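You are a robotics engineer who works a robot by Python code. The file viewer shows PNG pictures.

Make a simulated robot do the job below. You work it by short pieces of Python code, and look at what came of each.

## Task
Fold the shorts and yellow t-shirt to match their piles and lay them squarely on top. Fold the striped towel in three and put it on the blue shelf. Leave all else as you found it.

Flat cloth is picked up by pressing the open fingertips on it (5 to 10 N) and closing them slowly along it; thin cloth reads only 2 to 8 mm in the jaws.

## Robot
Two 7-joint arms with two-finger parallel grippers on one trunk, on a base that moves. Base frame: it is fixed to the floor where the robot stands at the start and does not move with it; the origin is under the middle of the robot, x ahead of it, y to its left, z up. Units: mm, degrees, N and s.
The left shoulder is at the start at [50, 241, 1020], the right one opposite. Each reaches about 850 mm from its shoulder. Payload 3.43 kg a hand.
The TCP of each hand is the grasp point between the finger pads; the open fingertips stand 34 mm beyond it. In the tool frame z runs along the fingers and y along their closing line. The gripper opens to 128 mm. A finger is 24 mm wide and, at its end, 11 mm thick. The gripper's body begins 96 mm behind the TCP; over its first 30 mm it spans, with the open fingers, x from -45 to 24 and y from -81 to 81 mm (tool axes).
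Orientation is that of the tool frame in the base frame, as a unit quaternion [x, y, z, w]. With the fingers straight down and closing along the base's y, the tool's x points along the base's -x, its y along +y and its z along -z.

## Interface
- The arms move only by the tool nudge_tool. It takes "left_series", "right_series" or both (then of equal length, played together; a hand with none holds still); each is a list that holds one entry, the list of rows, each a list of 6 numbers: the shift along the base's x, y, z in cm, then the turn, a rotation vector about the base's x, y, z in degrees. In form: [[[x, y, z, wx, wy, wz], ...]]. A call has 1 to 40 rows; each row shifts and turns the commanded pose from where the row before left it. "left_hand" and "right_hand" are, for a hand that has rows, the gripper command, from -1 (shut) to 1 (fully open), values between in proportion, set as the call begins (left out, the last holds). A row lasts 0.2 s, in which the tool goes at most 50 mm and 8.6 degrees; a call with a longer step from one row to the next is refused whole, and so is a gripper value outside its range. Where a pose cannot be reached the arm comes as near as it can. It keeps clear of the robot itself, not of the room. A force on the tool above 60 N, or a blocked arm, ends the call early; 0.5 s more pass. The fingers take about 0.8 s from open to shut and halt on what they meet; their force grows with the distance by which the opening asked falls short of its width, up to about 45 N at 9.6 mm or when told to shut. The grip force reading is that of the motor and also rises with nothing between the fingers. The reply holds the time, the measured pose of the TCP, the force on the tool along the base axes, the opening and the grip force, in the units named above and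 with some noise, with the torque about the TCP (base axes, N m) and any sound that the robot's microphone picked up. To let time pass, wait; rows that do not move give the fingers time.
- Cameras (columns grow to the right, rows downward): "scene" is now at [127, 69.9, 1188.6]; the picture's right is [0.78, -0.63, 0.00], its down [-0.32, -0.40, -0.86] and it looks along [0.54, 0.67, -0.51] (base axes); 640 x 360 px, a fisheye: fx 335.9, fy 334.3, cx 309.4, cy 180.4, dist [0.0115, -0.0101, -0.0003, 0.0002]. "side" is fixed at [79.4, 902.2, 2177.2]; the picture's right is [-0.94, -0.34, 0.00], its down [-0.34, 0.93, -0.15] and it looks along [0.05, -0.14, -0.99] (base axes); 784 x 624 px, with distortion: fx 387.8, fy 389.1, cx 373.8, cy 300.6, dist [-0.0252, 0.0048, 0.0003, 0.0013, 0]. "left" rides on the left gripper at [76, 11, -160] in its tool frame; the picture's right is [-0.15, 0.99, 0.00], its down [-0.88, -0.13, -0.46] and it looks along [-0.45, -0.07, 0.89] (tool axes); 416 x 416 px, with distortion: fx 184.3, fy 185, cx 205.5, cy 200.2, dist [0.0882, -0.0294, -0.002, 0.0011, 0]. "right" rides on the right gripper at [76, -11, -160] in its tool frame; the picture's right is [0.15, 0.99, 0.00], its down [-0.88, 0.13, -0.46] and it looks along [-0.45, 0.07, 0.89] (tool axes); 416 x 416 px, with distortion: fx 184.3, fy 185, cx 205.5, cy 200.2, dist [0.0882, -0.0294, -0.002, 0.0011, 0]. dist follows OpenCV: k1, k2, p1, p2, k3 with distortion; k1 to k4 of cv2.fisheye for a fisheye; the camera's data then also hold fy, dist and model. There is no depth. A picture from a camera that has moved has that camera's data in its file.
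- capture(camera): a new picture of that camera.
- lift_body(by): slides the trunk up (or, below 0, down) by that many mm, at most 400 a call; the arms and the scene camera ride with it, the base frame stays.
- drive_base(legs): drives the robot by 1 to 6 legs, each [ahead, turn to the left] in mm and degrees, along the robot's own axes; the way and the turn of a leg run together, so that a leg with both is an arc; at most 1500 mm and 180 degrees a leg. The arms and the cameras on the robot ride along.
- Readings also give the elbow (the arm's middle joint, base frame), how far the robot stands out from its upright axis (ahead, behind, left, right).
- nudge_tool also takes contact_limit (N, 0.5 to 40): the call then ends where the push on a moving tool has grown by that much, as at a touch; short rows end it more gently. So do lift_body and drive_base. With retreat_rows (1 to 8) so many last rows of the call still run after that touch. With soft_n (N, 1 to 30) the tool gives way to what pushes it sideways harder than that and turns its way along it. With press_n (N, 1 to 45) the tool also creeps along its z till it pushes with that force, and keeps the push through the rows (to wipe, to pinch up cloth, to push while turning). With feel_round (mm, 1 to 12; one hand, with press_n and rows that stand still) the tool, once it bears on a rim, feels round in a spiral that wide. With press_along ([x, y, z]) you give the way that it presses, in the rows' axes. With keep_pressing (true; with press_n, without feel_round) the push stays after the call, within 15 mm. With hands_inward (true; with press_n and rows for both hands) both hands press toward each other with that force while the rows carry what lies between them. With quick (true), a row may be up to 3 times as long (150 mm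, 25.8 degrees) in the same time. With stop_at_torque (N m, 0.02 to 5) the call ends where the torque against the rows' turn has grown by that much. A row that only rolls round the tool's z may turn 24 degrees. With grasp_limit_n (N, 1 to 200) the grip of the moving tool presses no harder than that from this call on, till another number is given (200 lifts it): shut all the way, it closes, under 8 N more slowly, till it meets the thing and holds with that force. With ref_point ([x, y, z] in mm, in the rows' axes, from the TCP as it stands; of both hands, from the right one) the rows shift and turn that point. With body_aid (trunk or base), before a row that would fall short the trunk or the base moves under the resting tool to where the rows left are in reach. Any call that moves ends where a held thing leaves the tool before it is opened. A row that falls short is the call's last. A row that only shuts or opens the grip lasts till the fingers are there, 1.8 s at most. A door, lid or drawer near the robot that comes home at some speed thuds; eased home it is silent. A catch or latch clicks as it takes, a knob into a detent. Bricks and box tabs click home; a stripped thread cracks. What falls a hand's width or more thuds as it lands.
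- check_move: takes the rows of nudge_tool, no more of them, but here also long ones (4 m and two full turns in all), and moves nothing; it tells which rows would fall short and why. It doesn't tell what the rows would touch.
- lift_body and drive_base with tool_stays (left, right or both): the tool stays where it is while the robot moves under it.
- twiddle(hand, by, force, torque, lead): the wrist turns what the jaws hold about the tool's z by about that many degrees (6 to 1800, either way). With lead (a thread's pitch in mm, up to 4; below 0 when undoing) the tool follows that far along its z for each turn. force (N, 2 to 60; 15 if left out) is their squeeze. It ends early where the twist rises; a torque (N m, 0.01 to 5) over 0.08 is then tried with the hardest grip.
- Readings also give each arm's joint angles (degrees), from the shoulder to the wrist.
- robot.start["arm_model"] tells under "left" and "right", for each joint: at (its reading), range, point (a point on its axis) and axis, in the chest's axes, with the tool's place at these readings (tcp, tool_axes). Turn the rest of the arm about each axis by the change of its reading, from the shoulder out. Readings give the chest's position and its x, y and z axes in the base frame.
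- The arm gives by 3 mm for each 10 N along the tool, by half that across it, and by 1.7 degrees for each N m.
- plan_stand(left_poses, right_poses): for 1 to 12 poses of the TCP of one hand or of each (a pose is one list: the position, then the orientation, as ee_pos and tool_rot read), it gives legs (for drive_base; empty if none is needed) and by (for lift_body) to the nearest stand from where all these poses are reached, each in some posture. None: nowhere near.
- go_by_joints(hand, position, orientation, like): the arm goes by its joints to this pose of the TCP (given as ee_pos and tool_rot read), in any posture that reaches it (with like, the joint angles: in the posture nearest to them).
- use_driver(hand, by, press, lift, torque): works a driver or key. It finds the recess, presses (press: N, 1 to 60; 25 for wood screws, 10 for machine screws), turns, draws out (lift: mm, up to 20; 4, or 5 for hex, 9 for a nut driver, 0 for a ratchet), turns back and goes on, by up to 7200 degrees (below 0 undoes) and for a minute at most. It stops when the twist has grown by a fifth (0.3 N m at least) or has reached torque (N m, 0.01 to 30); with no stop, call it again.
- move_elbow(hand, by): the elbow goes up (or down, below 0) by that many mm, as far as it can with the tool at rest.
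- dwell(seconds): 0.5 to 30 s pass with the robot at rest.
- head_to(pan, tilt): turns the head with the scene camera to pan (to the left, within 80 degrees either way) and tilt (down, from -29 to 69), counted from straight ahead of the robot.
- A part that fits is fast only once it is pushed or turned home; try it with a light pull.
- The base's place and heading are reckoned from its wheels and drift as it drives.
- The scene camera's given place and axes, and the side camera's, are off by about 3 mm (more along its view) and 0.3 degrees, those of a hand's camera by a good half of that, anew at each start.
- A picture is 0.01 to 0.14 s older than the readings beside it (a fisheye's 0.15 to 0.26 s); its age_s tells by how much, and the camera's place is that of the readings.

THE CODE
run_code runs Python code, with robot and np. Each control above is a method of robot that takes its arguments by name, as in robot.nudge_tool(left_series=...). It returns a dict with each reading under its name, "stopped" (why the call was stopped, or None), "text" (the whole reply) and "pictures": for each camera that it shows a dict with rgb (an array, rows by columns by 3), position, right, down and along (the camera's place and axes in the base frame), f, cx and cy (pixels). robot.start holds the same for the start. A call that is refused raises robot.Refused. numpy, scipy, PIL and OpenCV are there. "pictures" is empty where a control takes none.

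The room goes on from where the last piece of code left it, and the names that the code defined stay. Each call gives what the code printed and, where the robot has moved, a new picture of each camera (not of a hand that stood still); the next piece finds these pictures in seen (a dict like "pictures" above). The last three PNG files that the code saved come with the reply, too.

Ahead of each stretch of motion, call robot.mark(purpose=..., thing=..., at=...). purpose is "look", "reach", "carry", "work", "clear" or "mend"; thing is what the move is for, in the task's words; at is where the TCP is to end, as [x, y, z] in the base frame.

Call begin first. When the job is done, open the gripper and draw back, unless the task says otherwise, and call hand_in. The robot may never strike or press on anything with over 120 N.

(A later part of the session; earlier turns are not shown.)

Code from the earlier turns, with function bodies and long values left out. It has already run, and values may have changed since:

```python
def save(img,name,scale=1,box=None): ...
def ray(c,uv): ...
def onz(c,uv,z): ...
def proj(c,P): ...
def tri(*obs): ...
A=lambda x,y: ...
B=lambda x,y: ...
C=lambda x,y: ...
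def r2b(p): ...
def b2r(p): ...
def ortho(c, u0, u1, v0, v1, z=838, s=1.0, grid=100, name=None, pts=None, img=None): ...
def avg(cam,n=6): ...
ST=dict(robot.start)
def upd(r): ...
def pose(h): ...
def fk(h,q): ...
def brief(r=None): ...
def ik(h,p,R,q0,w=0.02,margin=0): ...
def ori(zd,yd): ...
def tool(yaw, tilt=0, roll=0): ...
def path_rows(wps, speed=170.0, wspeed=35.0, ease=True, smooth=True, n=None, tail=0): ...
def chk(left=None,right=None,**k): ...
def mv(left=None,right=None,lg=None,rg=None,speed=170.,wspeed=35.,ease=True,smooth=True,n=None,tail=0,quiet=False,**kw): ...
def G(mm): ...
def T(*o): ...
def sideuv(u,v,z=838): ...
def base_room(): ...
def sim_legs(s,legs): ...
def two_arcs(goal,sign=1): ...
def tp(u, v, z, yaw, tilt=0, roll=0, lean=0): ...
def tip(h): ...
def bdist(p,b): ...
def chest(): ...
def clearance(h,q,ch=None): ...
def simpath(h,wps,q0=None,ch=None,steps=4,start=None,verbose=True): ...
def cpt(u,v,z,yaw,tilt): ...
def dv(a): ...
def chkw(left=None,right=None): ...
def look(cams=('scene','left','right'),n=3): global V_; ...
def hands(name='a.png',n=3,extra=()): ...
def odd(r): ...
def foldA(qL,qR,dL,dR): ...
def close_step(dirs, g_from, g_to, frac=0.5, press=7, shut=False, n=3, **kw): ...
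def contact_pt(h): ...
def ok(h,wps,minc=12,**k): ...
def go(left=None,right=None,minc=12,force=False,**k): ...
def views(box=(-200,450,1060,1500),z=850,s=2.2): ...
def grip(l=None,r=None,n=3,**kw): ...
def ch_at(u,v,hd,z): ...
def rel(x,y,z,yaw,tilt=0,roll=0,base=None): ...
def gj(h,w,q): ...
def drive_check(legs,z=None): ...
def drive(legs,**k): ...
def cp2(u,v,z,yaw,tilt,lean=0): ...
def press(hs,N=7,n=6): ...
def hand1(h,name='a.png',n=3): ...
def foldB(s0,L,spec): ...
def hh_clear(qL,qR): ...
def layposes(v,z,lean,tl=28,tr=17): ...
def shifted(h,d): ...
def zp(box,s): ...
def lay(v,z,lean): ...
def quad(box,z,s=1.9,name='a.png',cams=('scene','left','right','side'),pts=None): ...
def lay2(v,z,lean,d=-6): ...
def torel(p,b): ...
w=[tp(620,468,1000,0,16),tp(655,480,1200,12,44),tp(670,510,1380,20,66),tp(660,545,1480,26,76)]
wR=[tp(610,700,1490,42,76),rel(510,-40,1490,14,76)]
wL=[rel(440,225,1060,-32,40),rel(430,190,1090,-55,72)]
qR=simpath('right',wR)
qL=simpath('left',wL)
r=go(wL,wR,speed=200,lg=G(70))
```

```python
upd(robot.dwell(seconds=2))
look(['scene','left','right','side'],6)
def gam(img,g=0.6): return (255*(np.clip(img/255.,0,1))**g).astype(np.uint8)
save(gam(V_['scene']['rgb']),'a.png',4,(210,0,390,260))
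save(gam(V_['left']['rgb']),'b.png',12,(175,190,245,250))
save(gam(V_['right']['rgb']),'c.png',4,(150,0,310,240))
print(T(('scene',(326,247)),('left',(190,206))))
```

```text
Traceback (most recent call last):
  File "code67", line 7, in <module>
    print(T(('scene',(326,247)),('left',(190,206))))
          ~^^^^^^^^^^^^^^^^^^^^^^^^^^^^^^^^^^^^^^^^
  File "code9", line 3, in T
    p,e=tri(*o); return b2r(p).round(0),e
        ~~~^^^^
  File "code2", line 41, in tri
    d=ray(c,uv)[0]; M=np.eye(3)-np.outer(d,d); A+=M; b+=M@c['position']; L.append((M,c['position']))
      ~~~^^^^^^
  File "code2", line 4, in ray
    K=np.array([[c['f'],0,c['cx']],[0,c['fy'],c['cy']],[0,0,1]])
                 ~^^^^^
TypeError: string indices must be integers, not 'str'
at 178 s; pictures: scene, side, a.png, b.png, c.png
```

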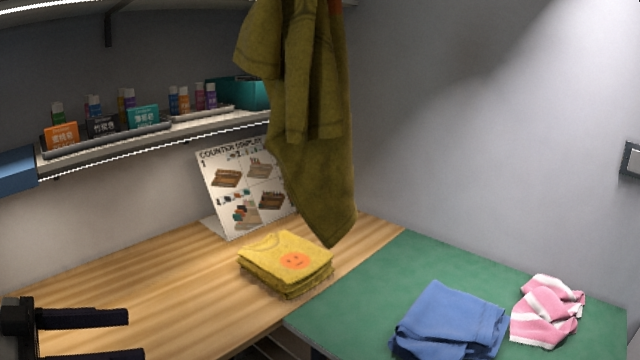

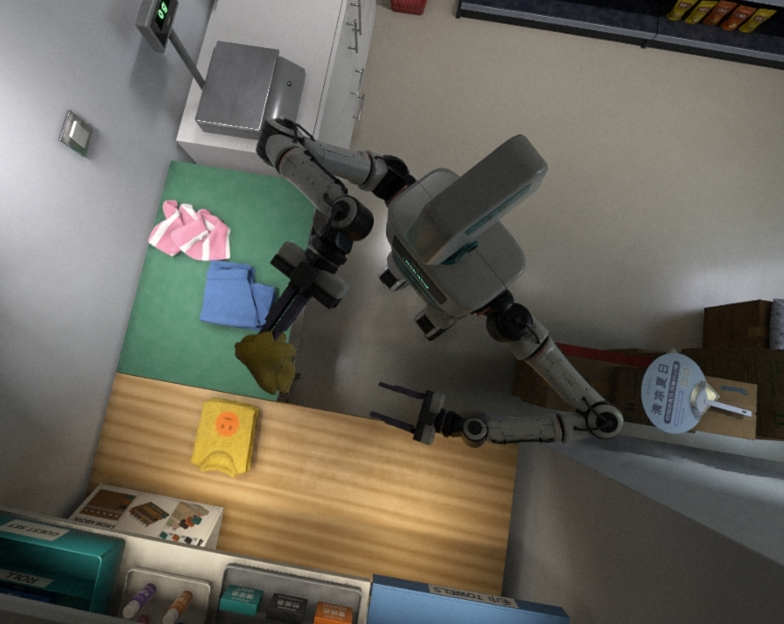

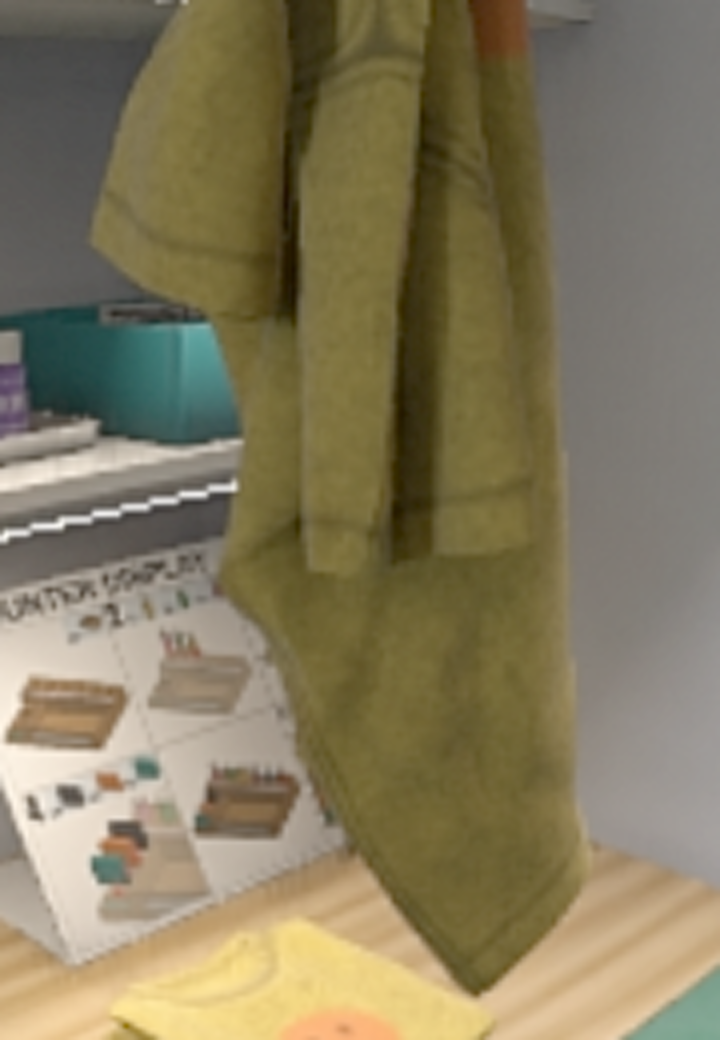

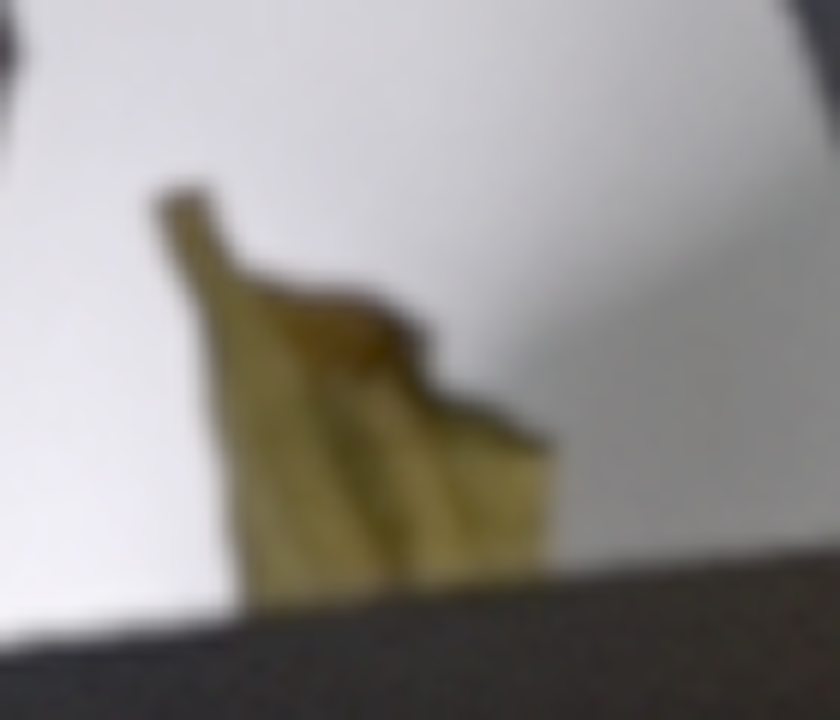

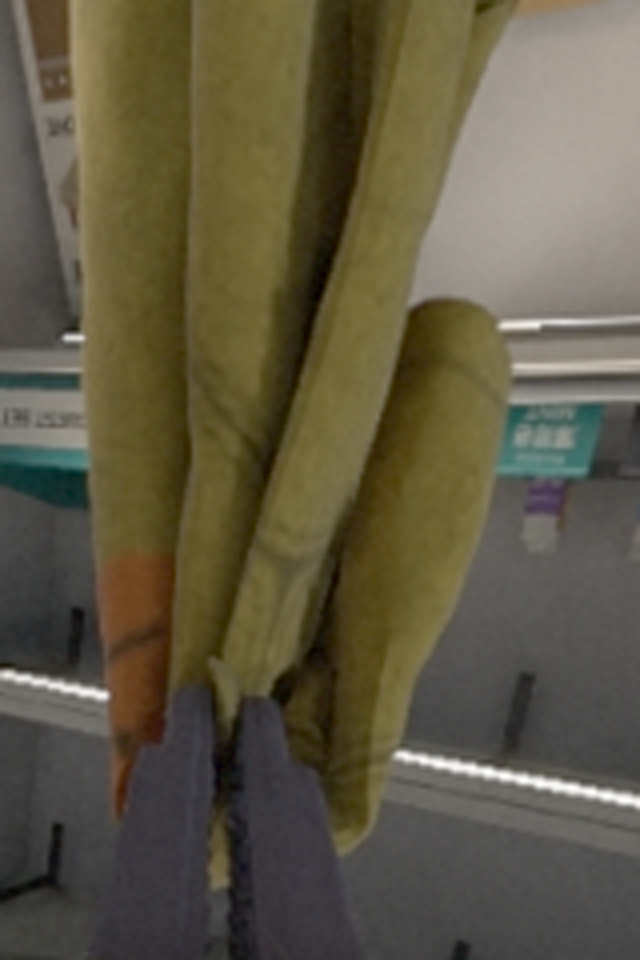

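```python
A1=dict(V_)
print(T((V_['scene'],(330.3,248)),(V_['left'],(190,205.5))))
print(T((V_['scene'],(265,147)),(V_['left'],(221,227))))
robot.mark(purpose='look',thing='yellow t-shirt',at=[float(x) for x in pose('right')[0]])
upd(robot.head_to(pan=-4,tilt=6))
look(['scene','left','right','side'],8)
save(gam(V_['scene']['rgb']),'a.png',3.2,(190,0,410,350))
save(gam(V_['side']['rgb']),'b.png',9,(220,305,320,405))
```

```text
(array([ 470.,  887., 1158.]), [1.9, 1.9])
(array([ 461.,  977., 1250.]), [31.0, 31.0])
at 179 s; pictures: scene, side, a.png, b.png
```

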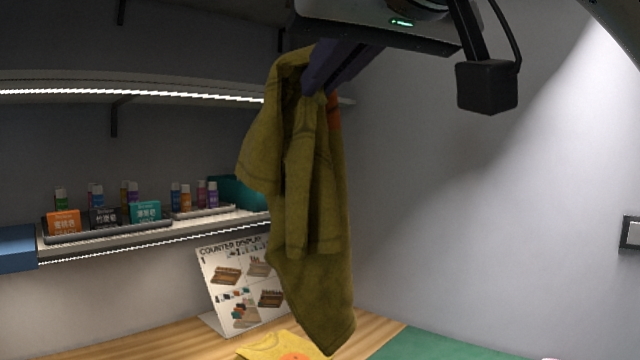

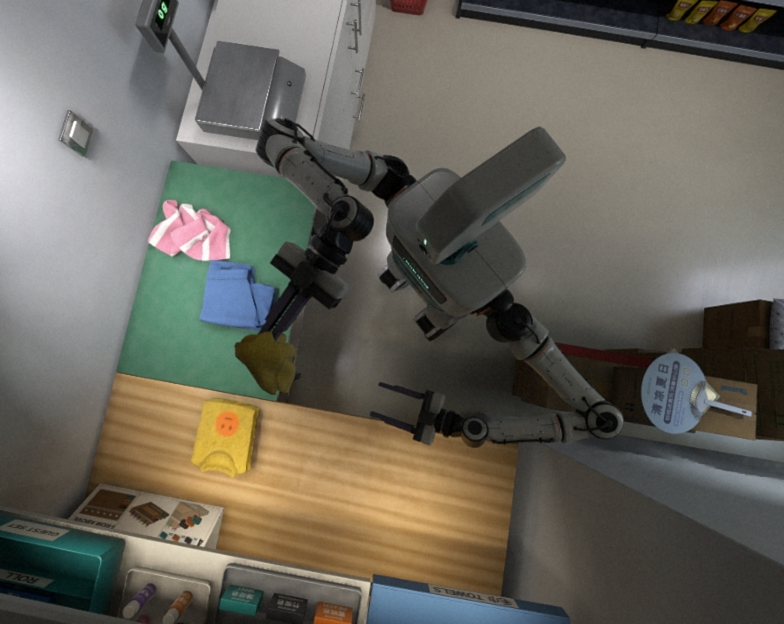

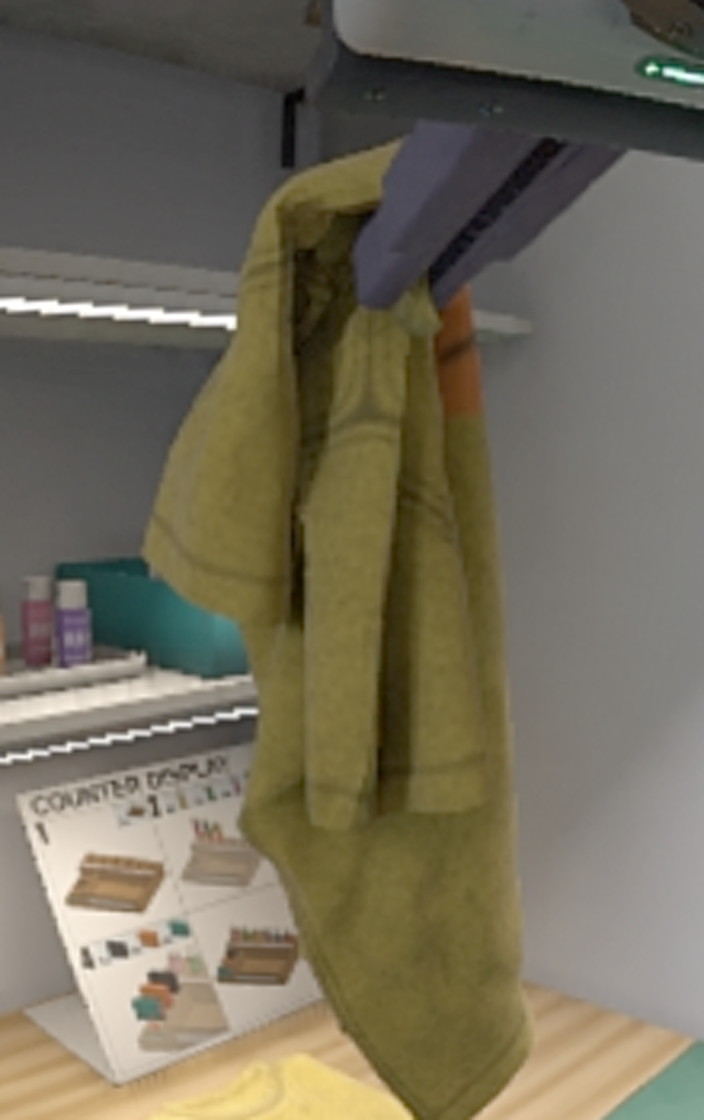

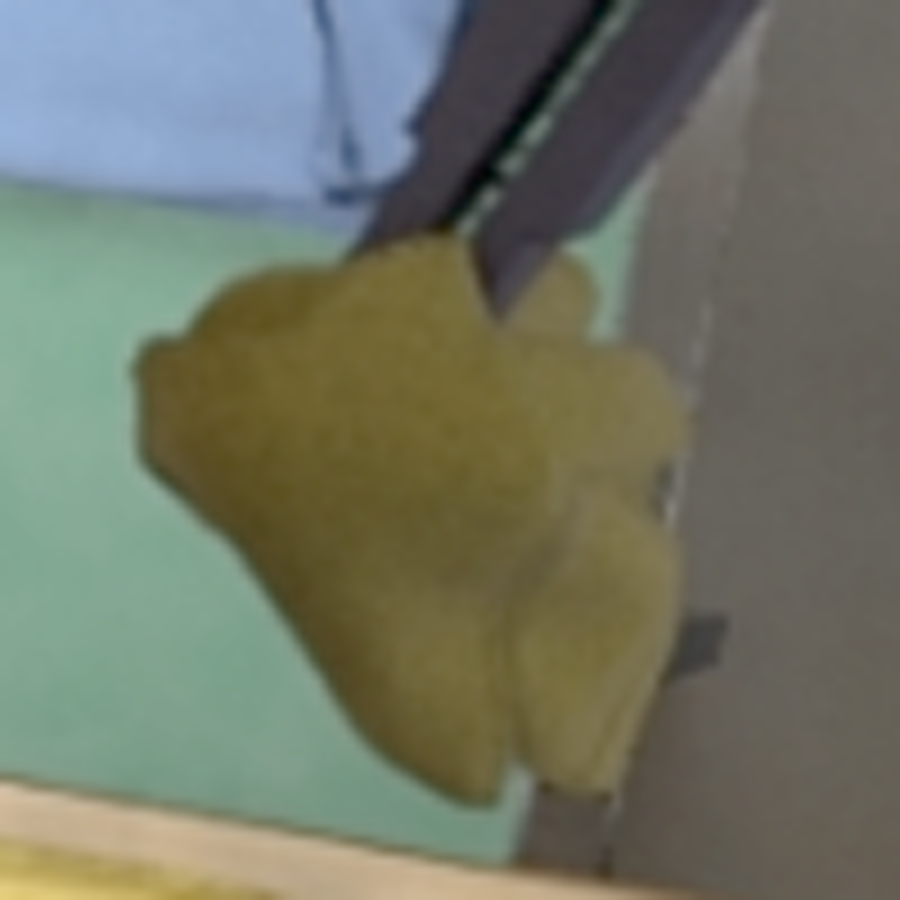

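```python
for sgn in (1,-1):
  for tilt in (68,80):
    print('sgn',sgn,'tilt',tilt)
    w=[tp(270,960,1140,-8,68,60*sgn),tp(330,930,1185,-10,tilt,120*sgn),tp(385,905,1205,-12,tilt,180*sgn),tp(478,886,1170,-12,tilt,180*sgn)]
    simpath('left',w,steps=8)
```

```text
sgn 1 tilt 68
left q [ 99  86 -94 133 113 -27 -81] err 0.0 elb [-277.  968. 1223.] (55, 'lwall', 'elbow')
left q [ 103   72  -89  130  100  -29 -119] err 0.0 elb [-212. 1009. 1245.] (55, 'lwall', 'elbow')
left q [ 104   59  -88  124   92  -30 -168] err 0.0 elb [-148. 1031. 1262.] (88, 'lwall', 'elbow')
left q [  99   41  -91  112   74  -27 -154] err 0.0 elb [ -49. 1040. 1256.] (151, 'lwall', 'elbow')
sgn 1 tilt 80
left q [ 99  86 -94 133 113 -27 -81] err 0.0 elb [-277.  968. 1223.] (55, 'lwall', 'elbow')
left q [  94   76  -92  133  101  -11 -128] err 0.0 elb [-232. 1000. 1225.] (55, 'lwall', 'elbow')
left q [ 100   63  -94  128   74  -12 -157] err 0.0 elb [-168. 1027. 1244.] (73, 'lwall', 'elbow')
left q [  83   44  -82  116   49  -19 -142] err 0.0 elb [ -64. 1042. 1192.] (132, 'lwall', 'elbow')
sgn -1 tilt 68
left q [ 94  86 -89 133 113 -27  39] err 0.0 elb [-277.  968. 1221.] (55, 'lwall', 'elbow')
left q [103  72 -90 130 100 -29 121] err 0.0 elb [-212. 1009. 1245.] (55, 'lwall', 'elbow')
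left q [ 140   52 -130  124  123   -9  172] err 0.1 elb [-152.  994. 1367.] (88, 'lwall', 'elbow')
left q [ 133   29 -133  112  130    5  172] err 0.0 elb [ -35.  982. 1400.] (158, 'lwall', 'elbow')
sgn -1 tilt 80
left q [ 94  86 -89 133 113 -27  39] err 0.0 elb [-277.  968. 1221.] (55, 'lwall', 'elbow')
left q [ 102   76 -100  133  103  -10  110] err 0.0 elb [-232. 1000. 1234.] (55, 'lwall', 'elbow')
left q [ 35  17  -8 128  66 -76 172] err 0.2 elb [-13. 930. 986.] (74, 'lwall', 'elbow')
left q [ 37   7 -20 116  54 -67 167] err 0.0 elb [ 34. 903. 982.] (146, 'bench', 'elbow')
at 179 s; pictures: none, as the robot has not moved
```

```python
w=[tp(265,962,1135,-9,68,55),tp(310,940,1180,-12,69,115),tp(345,925,1205,-16,70,168)]
robot.mark(purpose='reach',thing='yellow t-shirt hem corner',at=[float(x) for x in tp(478,886,1170,-16,70,180)[0]])
r=go(w,None,speed=200,wspeed=40,lg=G(64))
upd(robot.head_to(pan=-4,tilt=26))
look(['scene','left'],8)
save(gam(V_['scene']['rgb']),'a.png',4,(150,0,390,250))
save(gam(V_['left']['rgb']),'b.png',4,(90,0,330,250))
```

```text
left sim: err 2.3 clear (55, 'lwall', 'elbow') q [  51   48  -23  124   90  -63 -172]
every row is in reach
NOT MOVED
at 180 s; pictures: scene, side, a.png, b.png
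```

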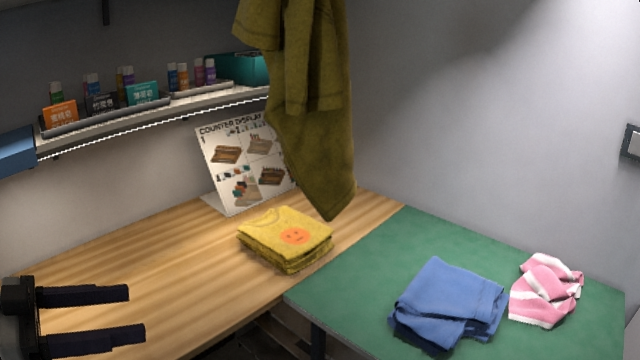

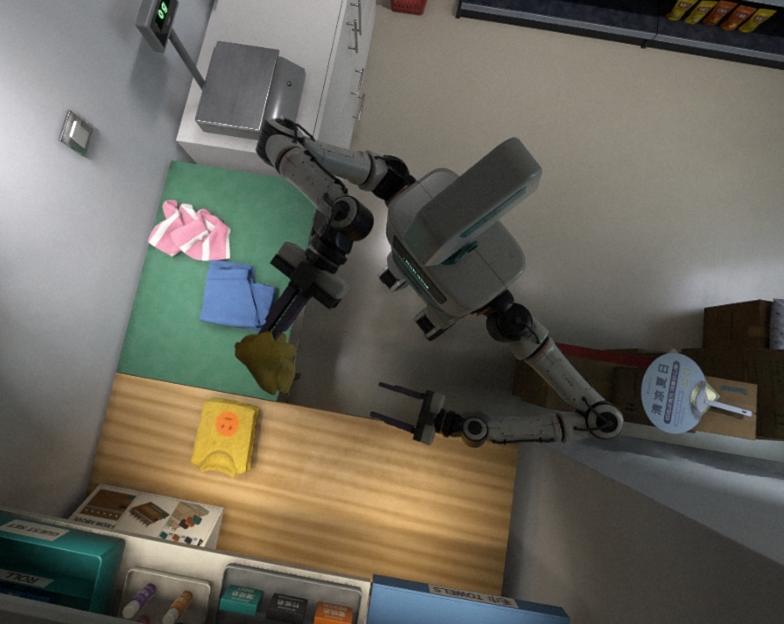

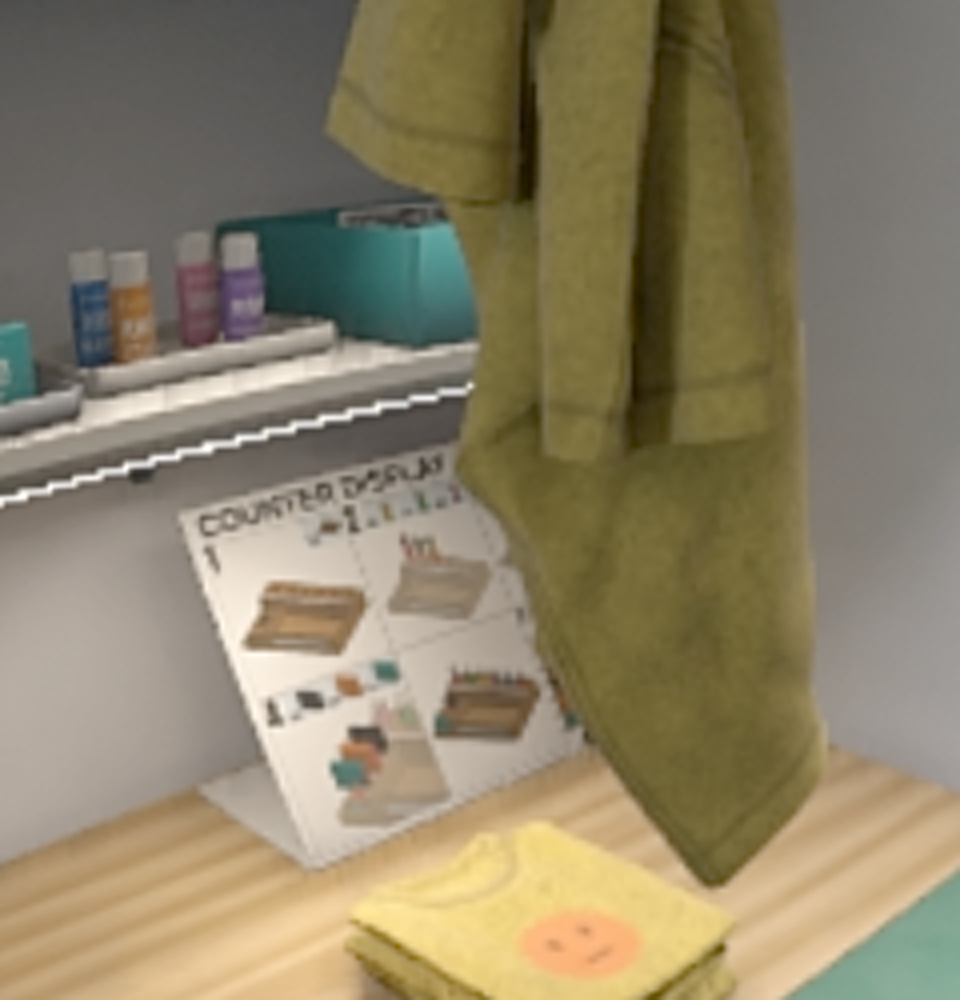

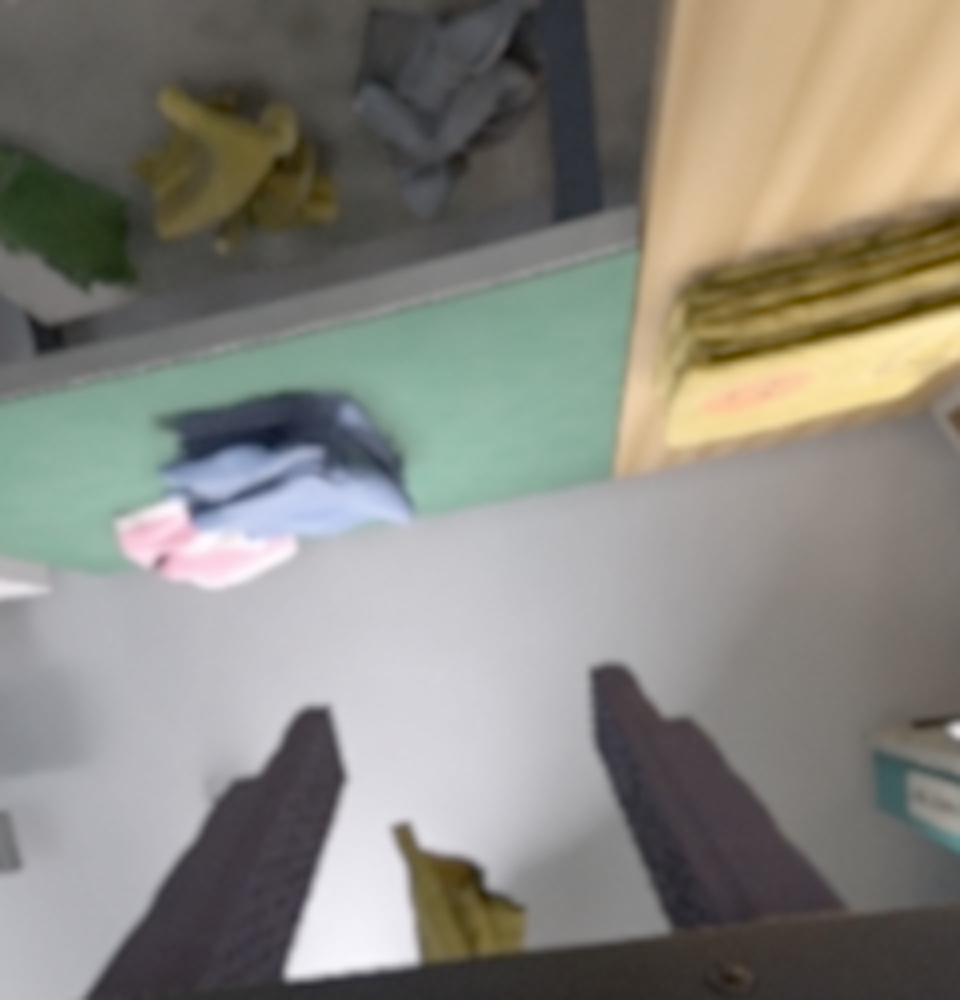

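```python
w=[tp(265,962,1135,-9,70,48),tp(310,940,1175,-12,71,96),tp(348,925,1200,-16,72,142)]
simpath('left',w+[tp(420,903,1192,-16,72,166),tp(478,886,1170,-16,72,176)],steps=8)
r=go(w,None,speed=200,wspeed=40,lg=G(64))
if r:
    look(['scene','left'],8)
    save(gam(V_['scene']['rgb']),'a.png',4,(150,0,390,250))
    save(gam(V_['left']['rgb']),'b.png',4,(70,0,330,250))
```

```text
left q [ 98  88 -96 132 121 -25 -80] err 0.0 elb [-284.  962. 1220.] (56, 'lwall', 'elbow')
left q [ 100   78  -91  130  114  -25 -114] err 0.0 elb [-239.  995. 1233.] (55, 'lwall', 'elbow')
left q [  96   68  -83  124  115  -28 -159] err 0.0 elb [-195. 1018. 1234.] (67, 'lwall', 'elbow')
left q [  97   54  -87  118   97  -23 -165] err 0.0 elb [-119. 1039. 1244.] (104, 'lwall', 'elbow')
left q [  96   42  -91  111   83  -20 -163] err 0.0 elb [ -57. 1042. 1244.] (175, 'lwall', 'elbow')
left sim: err 0.0 clear (55, 'lwall', 'elbow') q [  96   68  -83  124  115  -28 -159]
every row is in reach
left room [ 316.6  933.3 1210.4] tip [ 347.6  924.4 1199.8] z [ 0.91 -0.26 -0.31] y [-0.03 -0.81  0.58] F [-1.3, 2.2, -0.6] gap 64.1 gf 0.1 
    q [98.0, 68.4, -84.9, 123.7, 115.7, -28.1, -159.0] elb [-195. 1018. 1235.]
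right room [ 426.5  857.7 1498.1] tip [ 441.9  886.9 1489.9] z [ 0.45  0.86 -0.24] y [-0.89  0.47  0.  ] F [-0.8, -1.4, 1.0] gap 5.8 gf 43.2 
    q [134.1, 28.0, -71.6, 100.6, 68.8, -84.2, 63.0] elb [ 513.  471. 1416.]
base room [ 70.9 534.5] hd 48.0 chest z 1215.0 out [520.0, 280.0, 580.0, 440.0] stopped None t 185.3
at 185 s; pictures: scene, left, side, a.png, b.png
```

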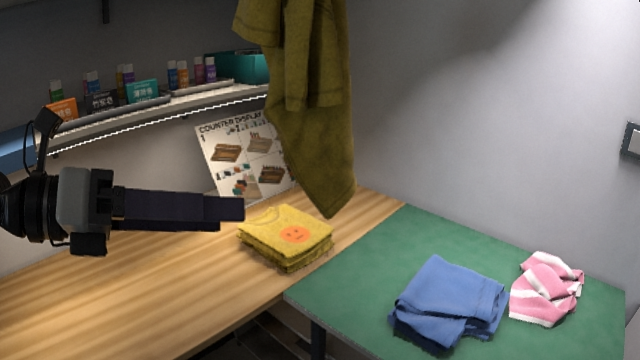

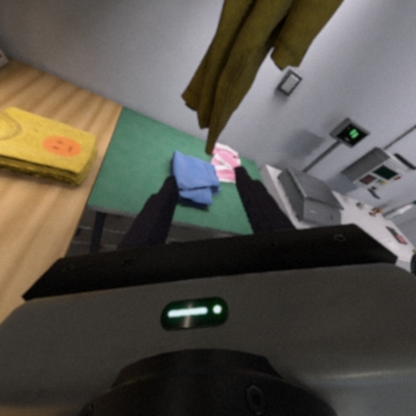

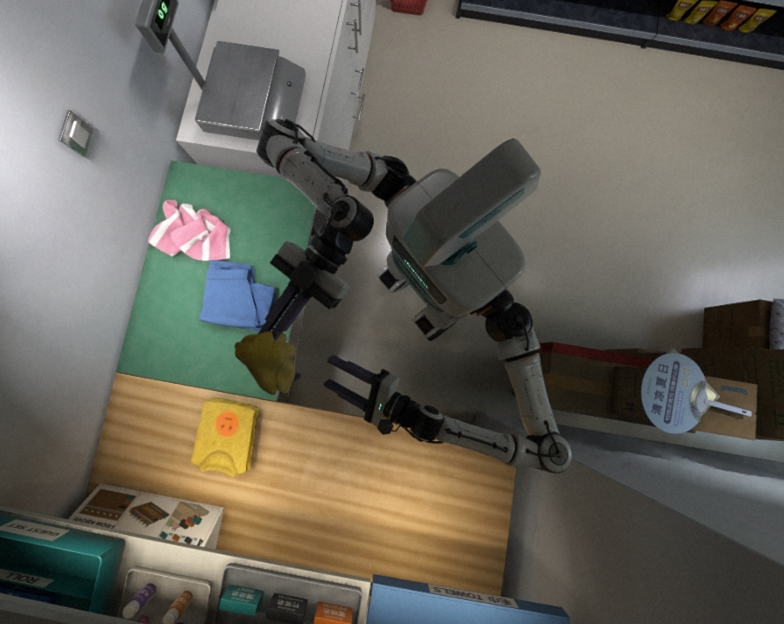

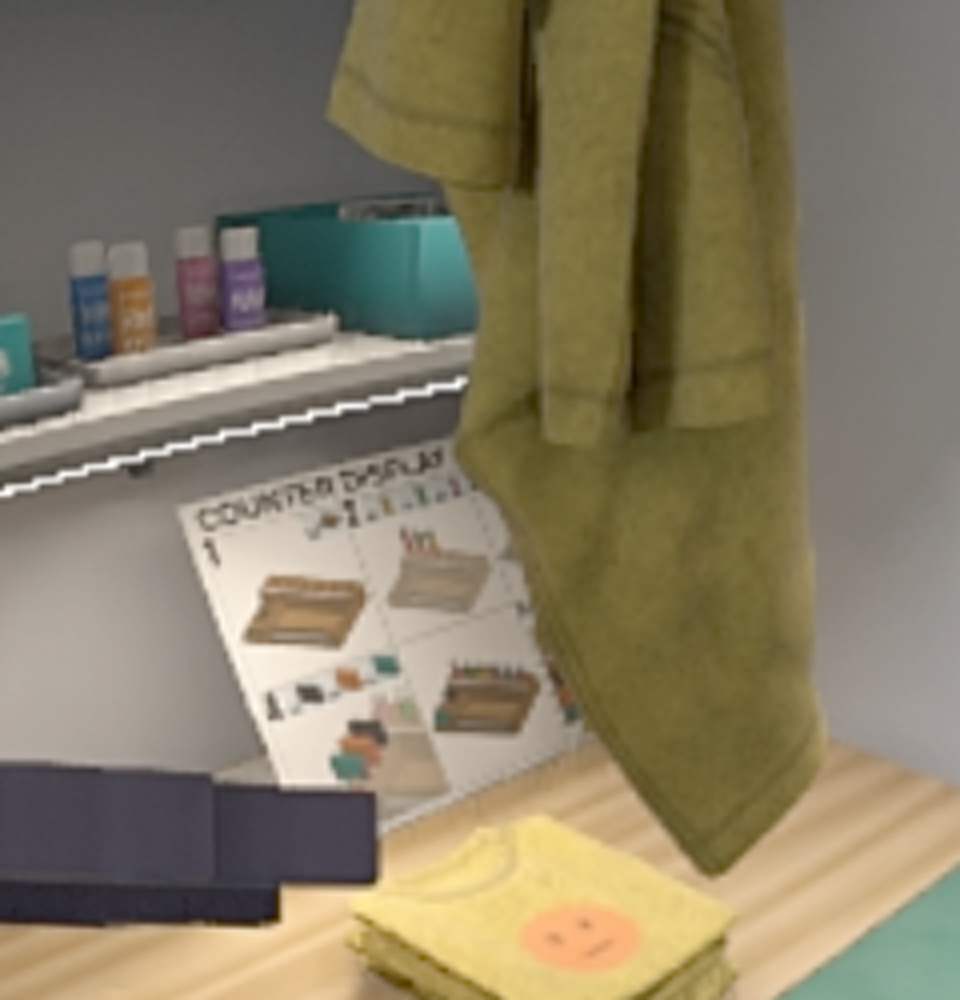

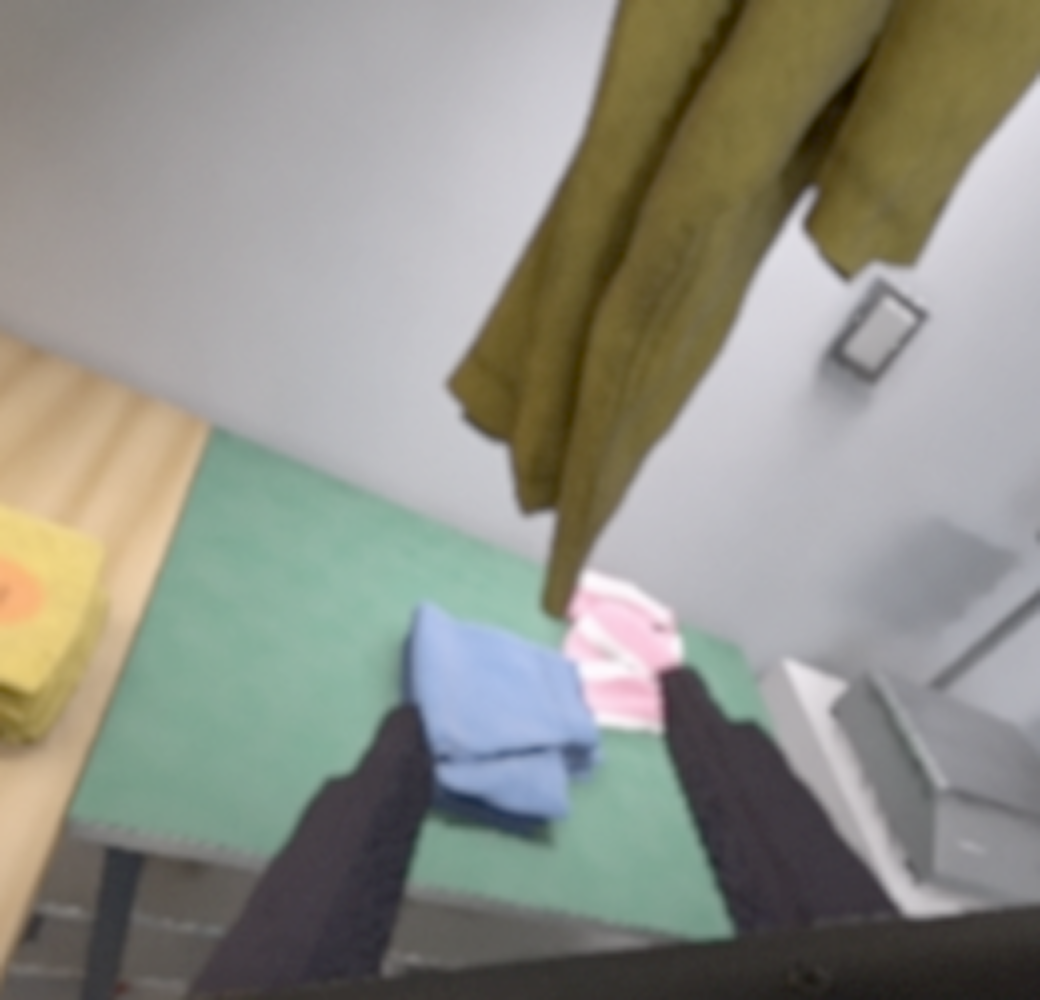

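```python
S,L=V_['scene'],V_['left']
print(T((S,(327.6,218.8)),(L,(208.4,153.3))), T((S,(327.6,218.8)),(A1['left'],(190,205.5))))
for sp in [(150+620/4,760/4),(150+540/4,630/4),(150+460/4,455/4)]:
    best=min(((T((S,sp),(L,(70+x/4,y/4))),x,y) for x,y in zip(np.interp(np.arange(200,616,5),[200,300,440,615],[715,665,610,558]),np.arange(200,616,5))),key=lambda t:t[0][1][0])
    print(sp,best)
print(T((S,(150+825/4,750/4)),(L,(70+530/4,512/4))))
```

```text
(array([ 466.,  886., 1161.]), [3.2, 3.2]) (array([ 466.,  889., 1158.]), [1.4, 1.4])
(305.0, 190.0) ((array([ 440.,  903., 1203.]), [0.0, 0.0]), np.float64(574.3428571428572), np.int64(560))
(285.0, 157.5) ((array([ 424.,  919., 1246.]), [0.1, 0.1]), np.float64(605.5428571428571), np.int64(455))
(265.0, 113.75) ((array([ 408.,  932., 1300.]), [0.2, 0.2]), np.float64(692.5), np.int64(245))
(array([ 535.,  895., 1172.]), [2.6, 2.6])
at 185 s; pictures: none, as the robot has not moved
```

```python
w=[tp(420,903,1186,-11,72,154),tp(485,891,1170,-9,72,160)]
r=go(w,None,speed=140,wspeed=35,tail=1,quiet=True)
if r:
    look(['scene','left'],2)
    save(gam(V_['scene']['rgb']),'a.png',5,(220,110,400,270))
    save(gam(V_['left']['rgb']),'b.png',5,(120,70,300,250))
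    brief()
```

```text
left sim: err 0.0 clear (128, 'lwall', 'elbow') q [  93   41  -86  114   59  -28 -123]
every row is in reach
left room [ 453.7  896.1 1180.3] tip [ 485.6  891.  1169.8] z [ 0.94 -0.15 -0.31] y [-0.05 -0.94  0.32] F [-1.7, 1.2, -0.5] gap 64.1 gf 0.0 
    q [96.2, 40.8, -90.1, 113.7, 58.2, -25.1, -120.0] elb [ -48. 1041. 1242.]
right room [ 426.5  857.7 1498.1] tip [ 441.9  886.9 1489.9] z [ 0.45  0.86 -0.24] y [-0.89  0.47  0.  ] F [-1.9, -1.7, 0.1] gap 5.8 gf 42.5 
    q [134.1, 28.0, -71.6, 100.6, 68.8, -84.2, 63.0] elb [ 513.  471. 1416.]
base room [ 70.9 534.5] hd 48.0 chest z 1215.0 out [580.0, 280.0, 490.0, 440.0] stopped None t 187.2
at 187 s; pictures: scene, left, side, a.png, b.png
```

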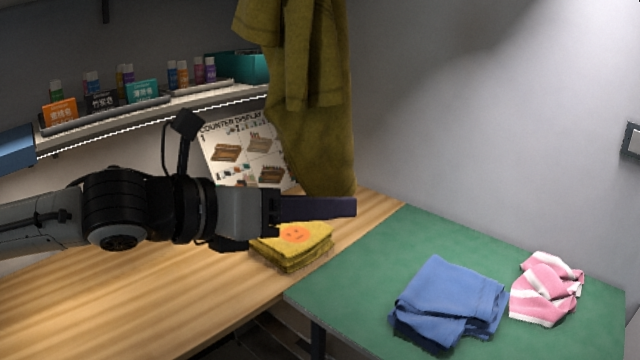

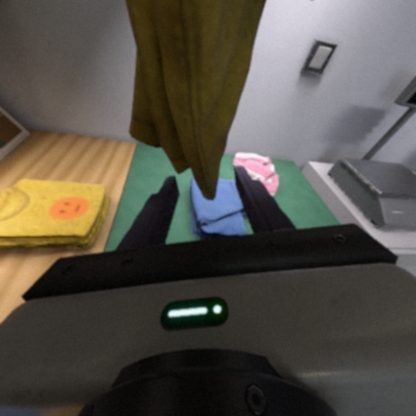

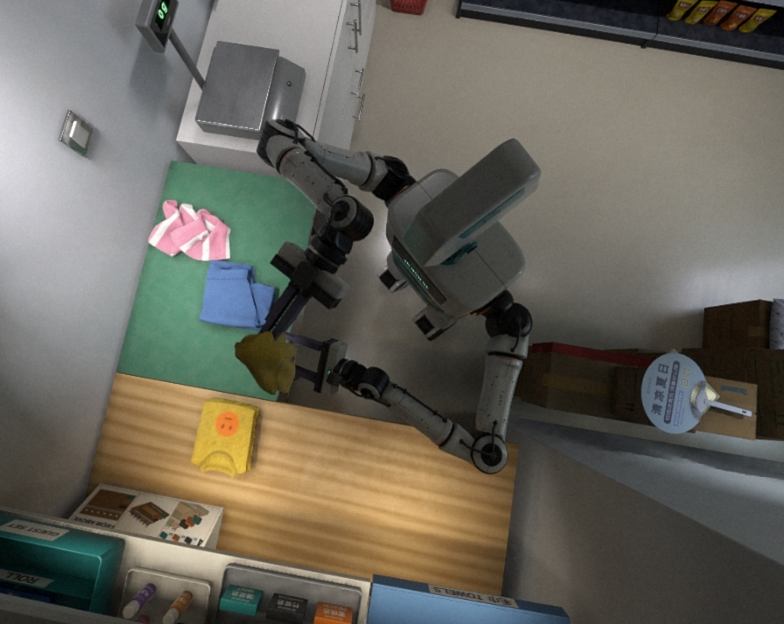

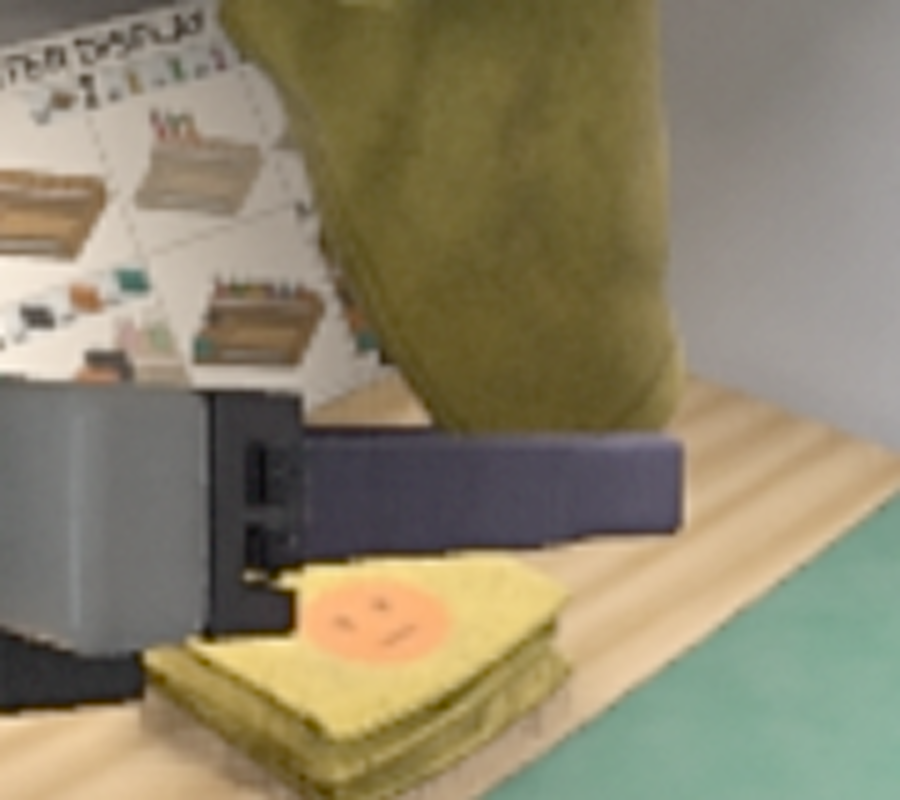

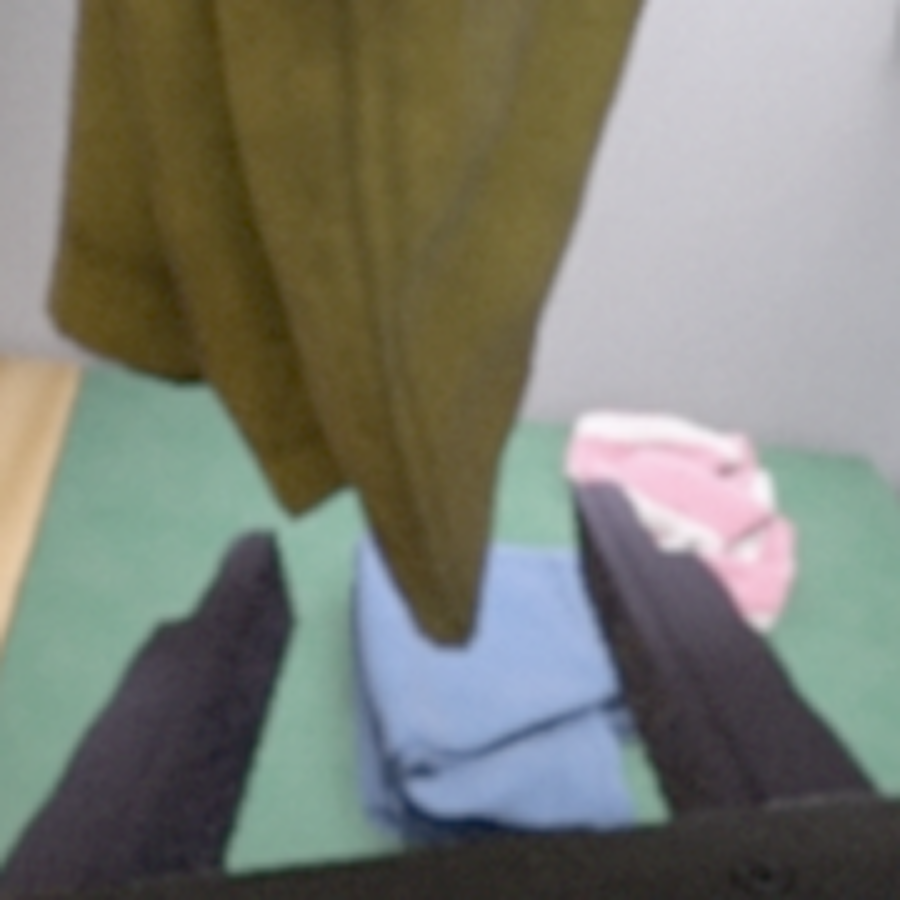

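```python
grip(l=0,n=7,grasp_limit_n=35); brief()
wL=[tp(420,915,1200,-5,72,130),tp(370,935,1280,2,70,85),tp(360,935,1370,8,68,40),tp(375,915,1440,12,66,0)]
wR=[tp(470,860,1470,62,74),tp(490,820,1400,62,66),tp(490,790,1320,64,58),tp(480,780,1260,66,50)]
qL=np.array(ST['left_joint angles']);qR=np.array(ST['right_joint angles']);pl=pose('left');pr=pose('right')
for a,b in zip(wL,wR):
    qL=simpath('left',[a],q0=qL,start=pl,steps=8); qR=simpath('right',[b],q0=qR,start=pr); pl,pr=a,b
    print('hh',hh_clear(qL,qR),np.linalg.norm(a[0]-b[0]))
look(['left'],3); save(gam(V_['left']['rgb']),'b.png',5,(120,70,300,250))
```

```text
left room [ 453.5  896.4 1180.2] tip [ 485.5  891.2 1169.8] z [ 0.94 -0.15 -0.31] y [-0.05 -0.94  0.33] F [-1.7, 1.0, -0.6] gap 2.5 gf 44.7 
    q [96.2, 40.8, -90.1, 113.7, 58.2, -25.1, -120.0] elb [ -48. 1041. 1242.]
right room [ 426.5  857.7 1498.1] tip [ 441.8  886.9 1489.9] z [ 0.45  0.86 -0.24] y [-0.89  0.47  0.  ] F [-2.1, -1.6, 0.2] gap 5.8 gf 43.0 
    q [134.1, 28.0, -71.6, 100.6, 68.8, -84.2, 63.0] elb [ 513.  471. 1416.]
base room [ 70.9 534.5] hd 48.0 chest z 1215.0 out [560.0, 280.0, 490.0, 440.0] stopped None t 190.8
left q [ 94  53 -81 124  64 -33 -94] err 0.0 elb [-114. 1040. 1233.] (172, 'lwall', 'elbow')
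right q [132  35 -71 105  71 -84  61] err 0.0 elb [ 533.  444. 1399.] (341, 'scale', 'upper')
hh 204.0 290.29739215214875
left q [102  57 -69 126  78 -49 -49] err 0.0 elb [-141. 1033. 1259.] (146, 'lwall', 'elbow')
right q [129  44 -70 115  78 -87  60] err 0.0 elb [ 555.  408. 1368.] (319, 'scale', 'upper')
hh 175.0 231.87469865796197
left q [114  49 -63 116  86 -65  -1] err 0.0 elb [-109. 1026. 1311.] (149, 'lwall', 'elbow')
right q [124  52 -70 124  84 -86  61] err 0.0 elb [ 569.  379. 1336.] (292, 'scale', 'upper')
hh 156.0 227.6109944950632
left q [124  37 -63 102  88 -76  41] err 0.0 elb [ -61. 1003. 1368.] (185, 'lwall', 'elbow')
right q [120  53 -72 128  88 -86  60] err 0.0 elb [ 574.  377. 1322.] (280, 'scale', 'upper')
hh 156.0 261.4449384439427
at 191 s; pictures: scene, left, side, b.png
```

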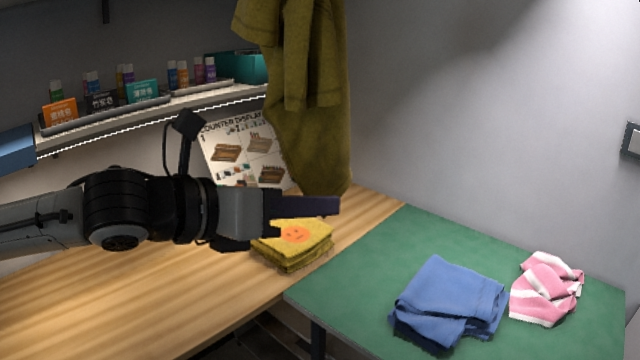

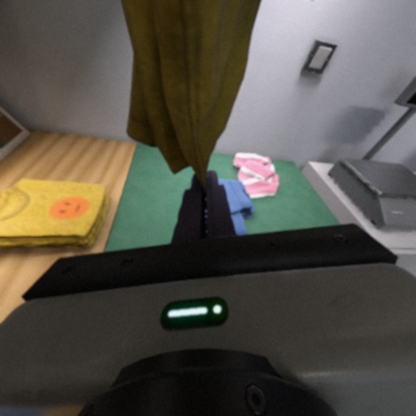

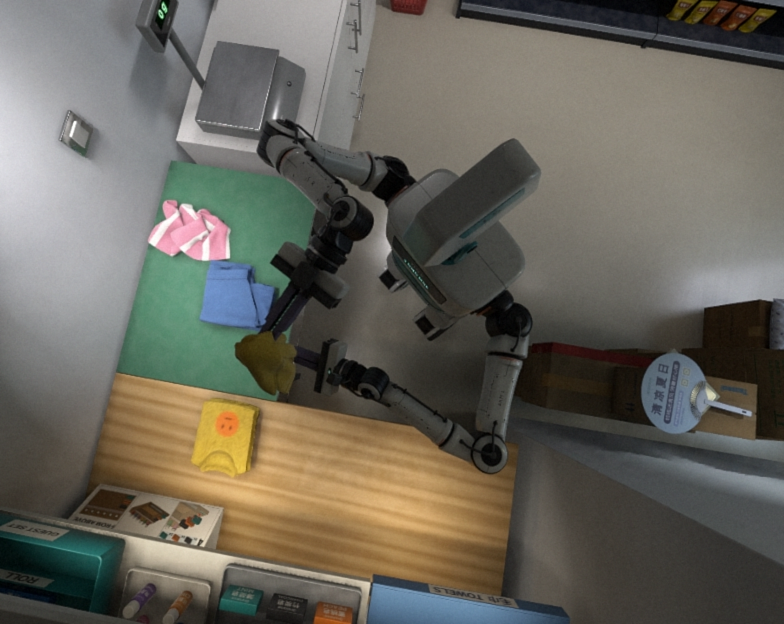

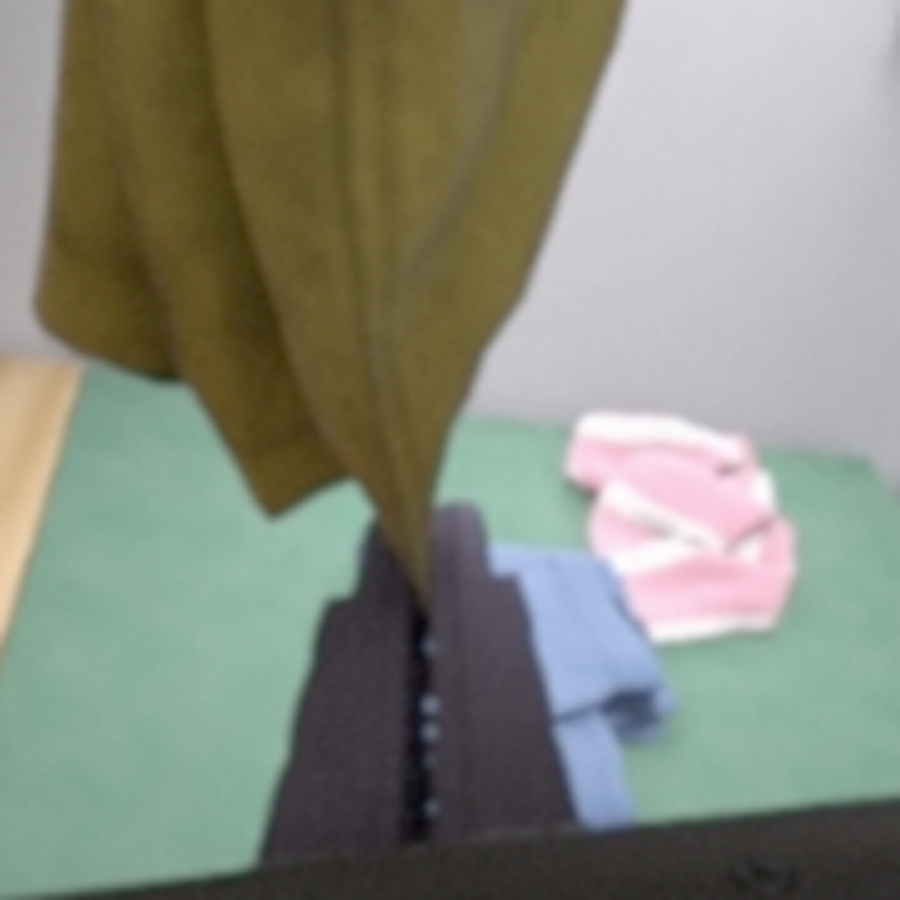

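```python
wL=[tp(425,895,1200,-5,72,122),tp(380,895,1280,2,70,80),tp(370,900,1370,8,66,38),tp(385,905,1440,12,62,0)]
wR=[tp(490,905,1460,62,74),tp(530,915,1380,62,64),tp(535,900,1280,64,54),tp(505,880,1180,68,44)]
qL=np.array(ST['left_joint angles']);qR=np.array(ST['right_joint angles']);pl=pose('left');pr=pose('right')
for a,b in zip(wL,wR):
    qL=simpath('left',[a],q0=qL,start=pl,steps=8,verbose=False); qR=simpath('right',[b],q0=qR,start=pr,verbose=False); pl,pr=a,b
    print('hh',hh_clear(qL,qR),np.linalg.norm(a[0]-b[0]))
robot.mark(purpose='work',thing='yellow t-shirt: hang it by the hem',at=[float(x) for x in wL[-1][0]])
r=go(wL,wR,speed=200,wspeed=40,quiet=True)
if r:
    look(['scene'],1); save(gam(V_['scene']['rgb']),'a.png',2)
    r=go(None,[tp(520,830,1170,74,48),tp(540,770,1180,84,58)],rg=G(70),speed=120)
    upd(robot.head_to(pan=-2,tilt=20))
    upd(robot.dwell(seconds=2))
    look(['scene','right','left','side'],4)
    save(gam(V_['scene']['rgb']),'b.png',3,(170,0,450,360))
    save(gam(V_['right']['rgb'][::-1,::-1]),'c.png',2.4)
```

```text
hh 174.0 272.36653318896657
hh 112.0 196.93798865486772
hh 55.0 202.95760046318512
hh 122.0 290.95087717236555
left sim: err 0.0 clear (182, 'lwall', 'elbow') q [121  30 -57  97  86 -84  40]
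right sim: err 0.0 clear (293, 'scale', 'upper') q [110  41 -82 113  77 -77  56]
every row is in reach
right sim: err 0.0 clear (181, 'scale', 'elbow') q [102  81 -79 132  88 -51  22]
every row is in reach
left room [ 355.3  898.4 1456.2] tip [ 384.7  904.6 1440.3] z [ 0.86  0.18 -0.47] y [-0.21  0.98  0.  ] F [-0.7, 2.3, -1.3] gap 2.5 gf 45.0 
    q [119.5, 29.4, -54.9, 97.4, 84.4, -85.5, 40.0] elb [ -18. 1000. 1365.]
right room [ 536.4  740.9 1197.6] tip [ 539.6  769.5 1179.5] z [ 0.09  0.84 -0.53] y [-0.99  0.1  -0.01] F [-1.6, -0.1, 1.2] gap 70.2 gf 0.0 
    q [99.5, 80.5, -76.0, 131.8, 87.5, -51.4, 22.0] elb [ 555.  258. 1234.]
base room [ 70.9 534.5] hd 48.0 chest z 1217.9 out [520.0, 280.0, 450.0, 610.0] stopped None t 199.5
at 204 s; pictures: scene, right, left, side, a.png, b.png, c.png
```

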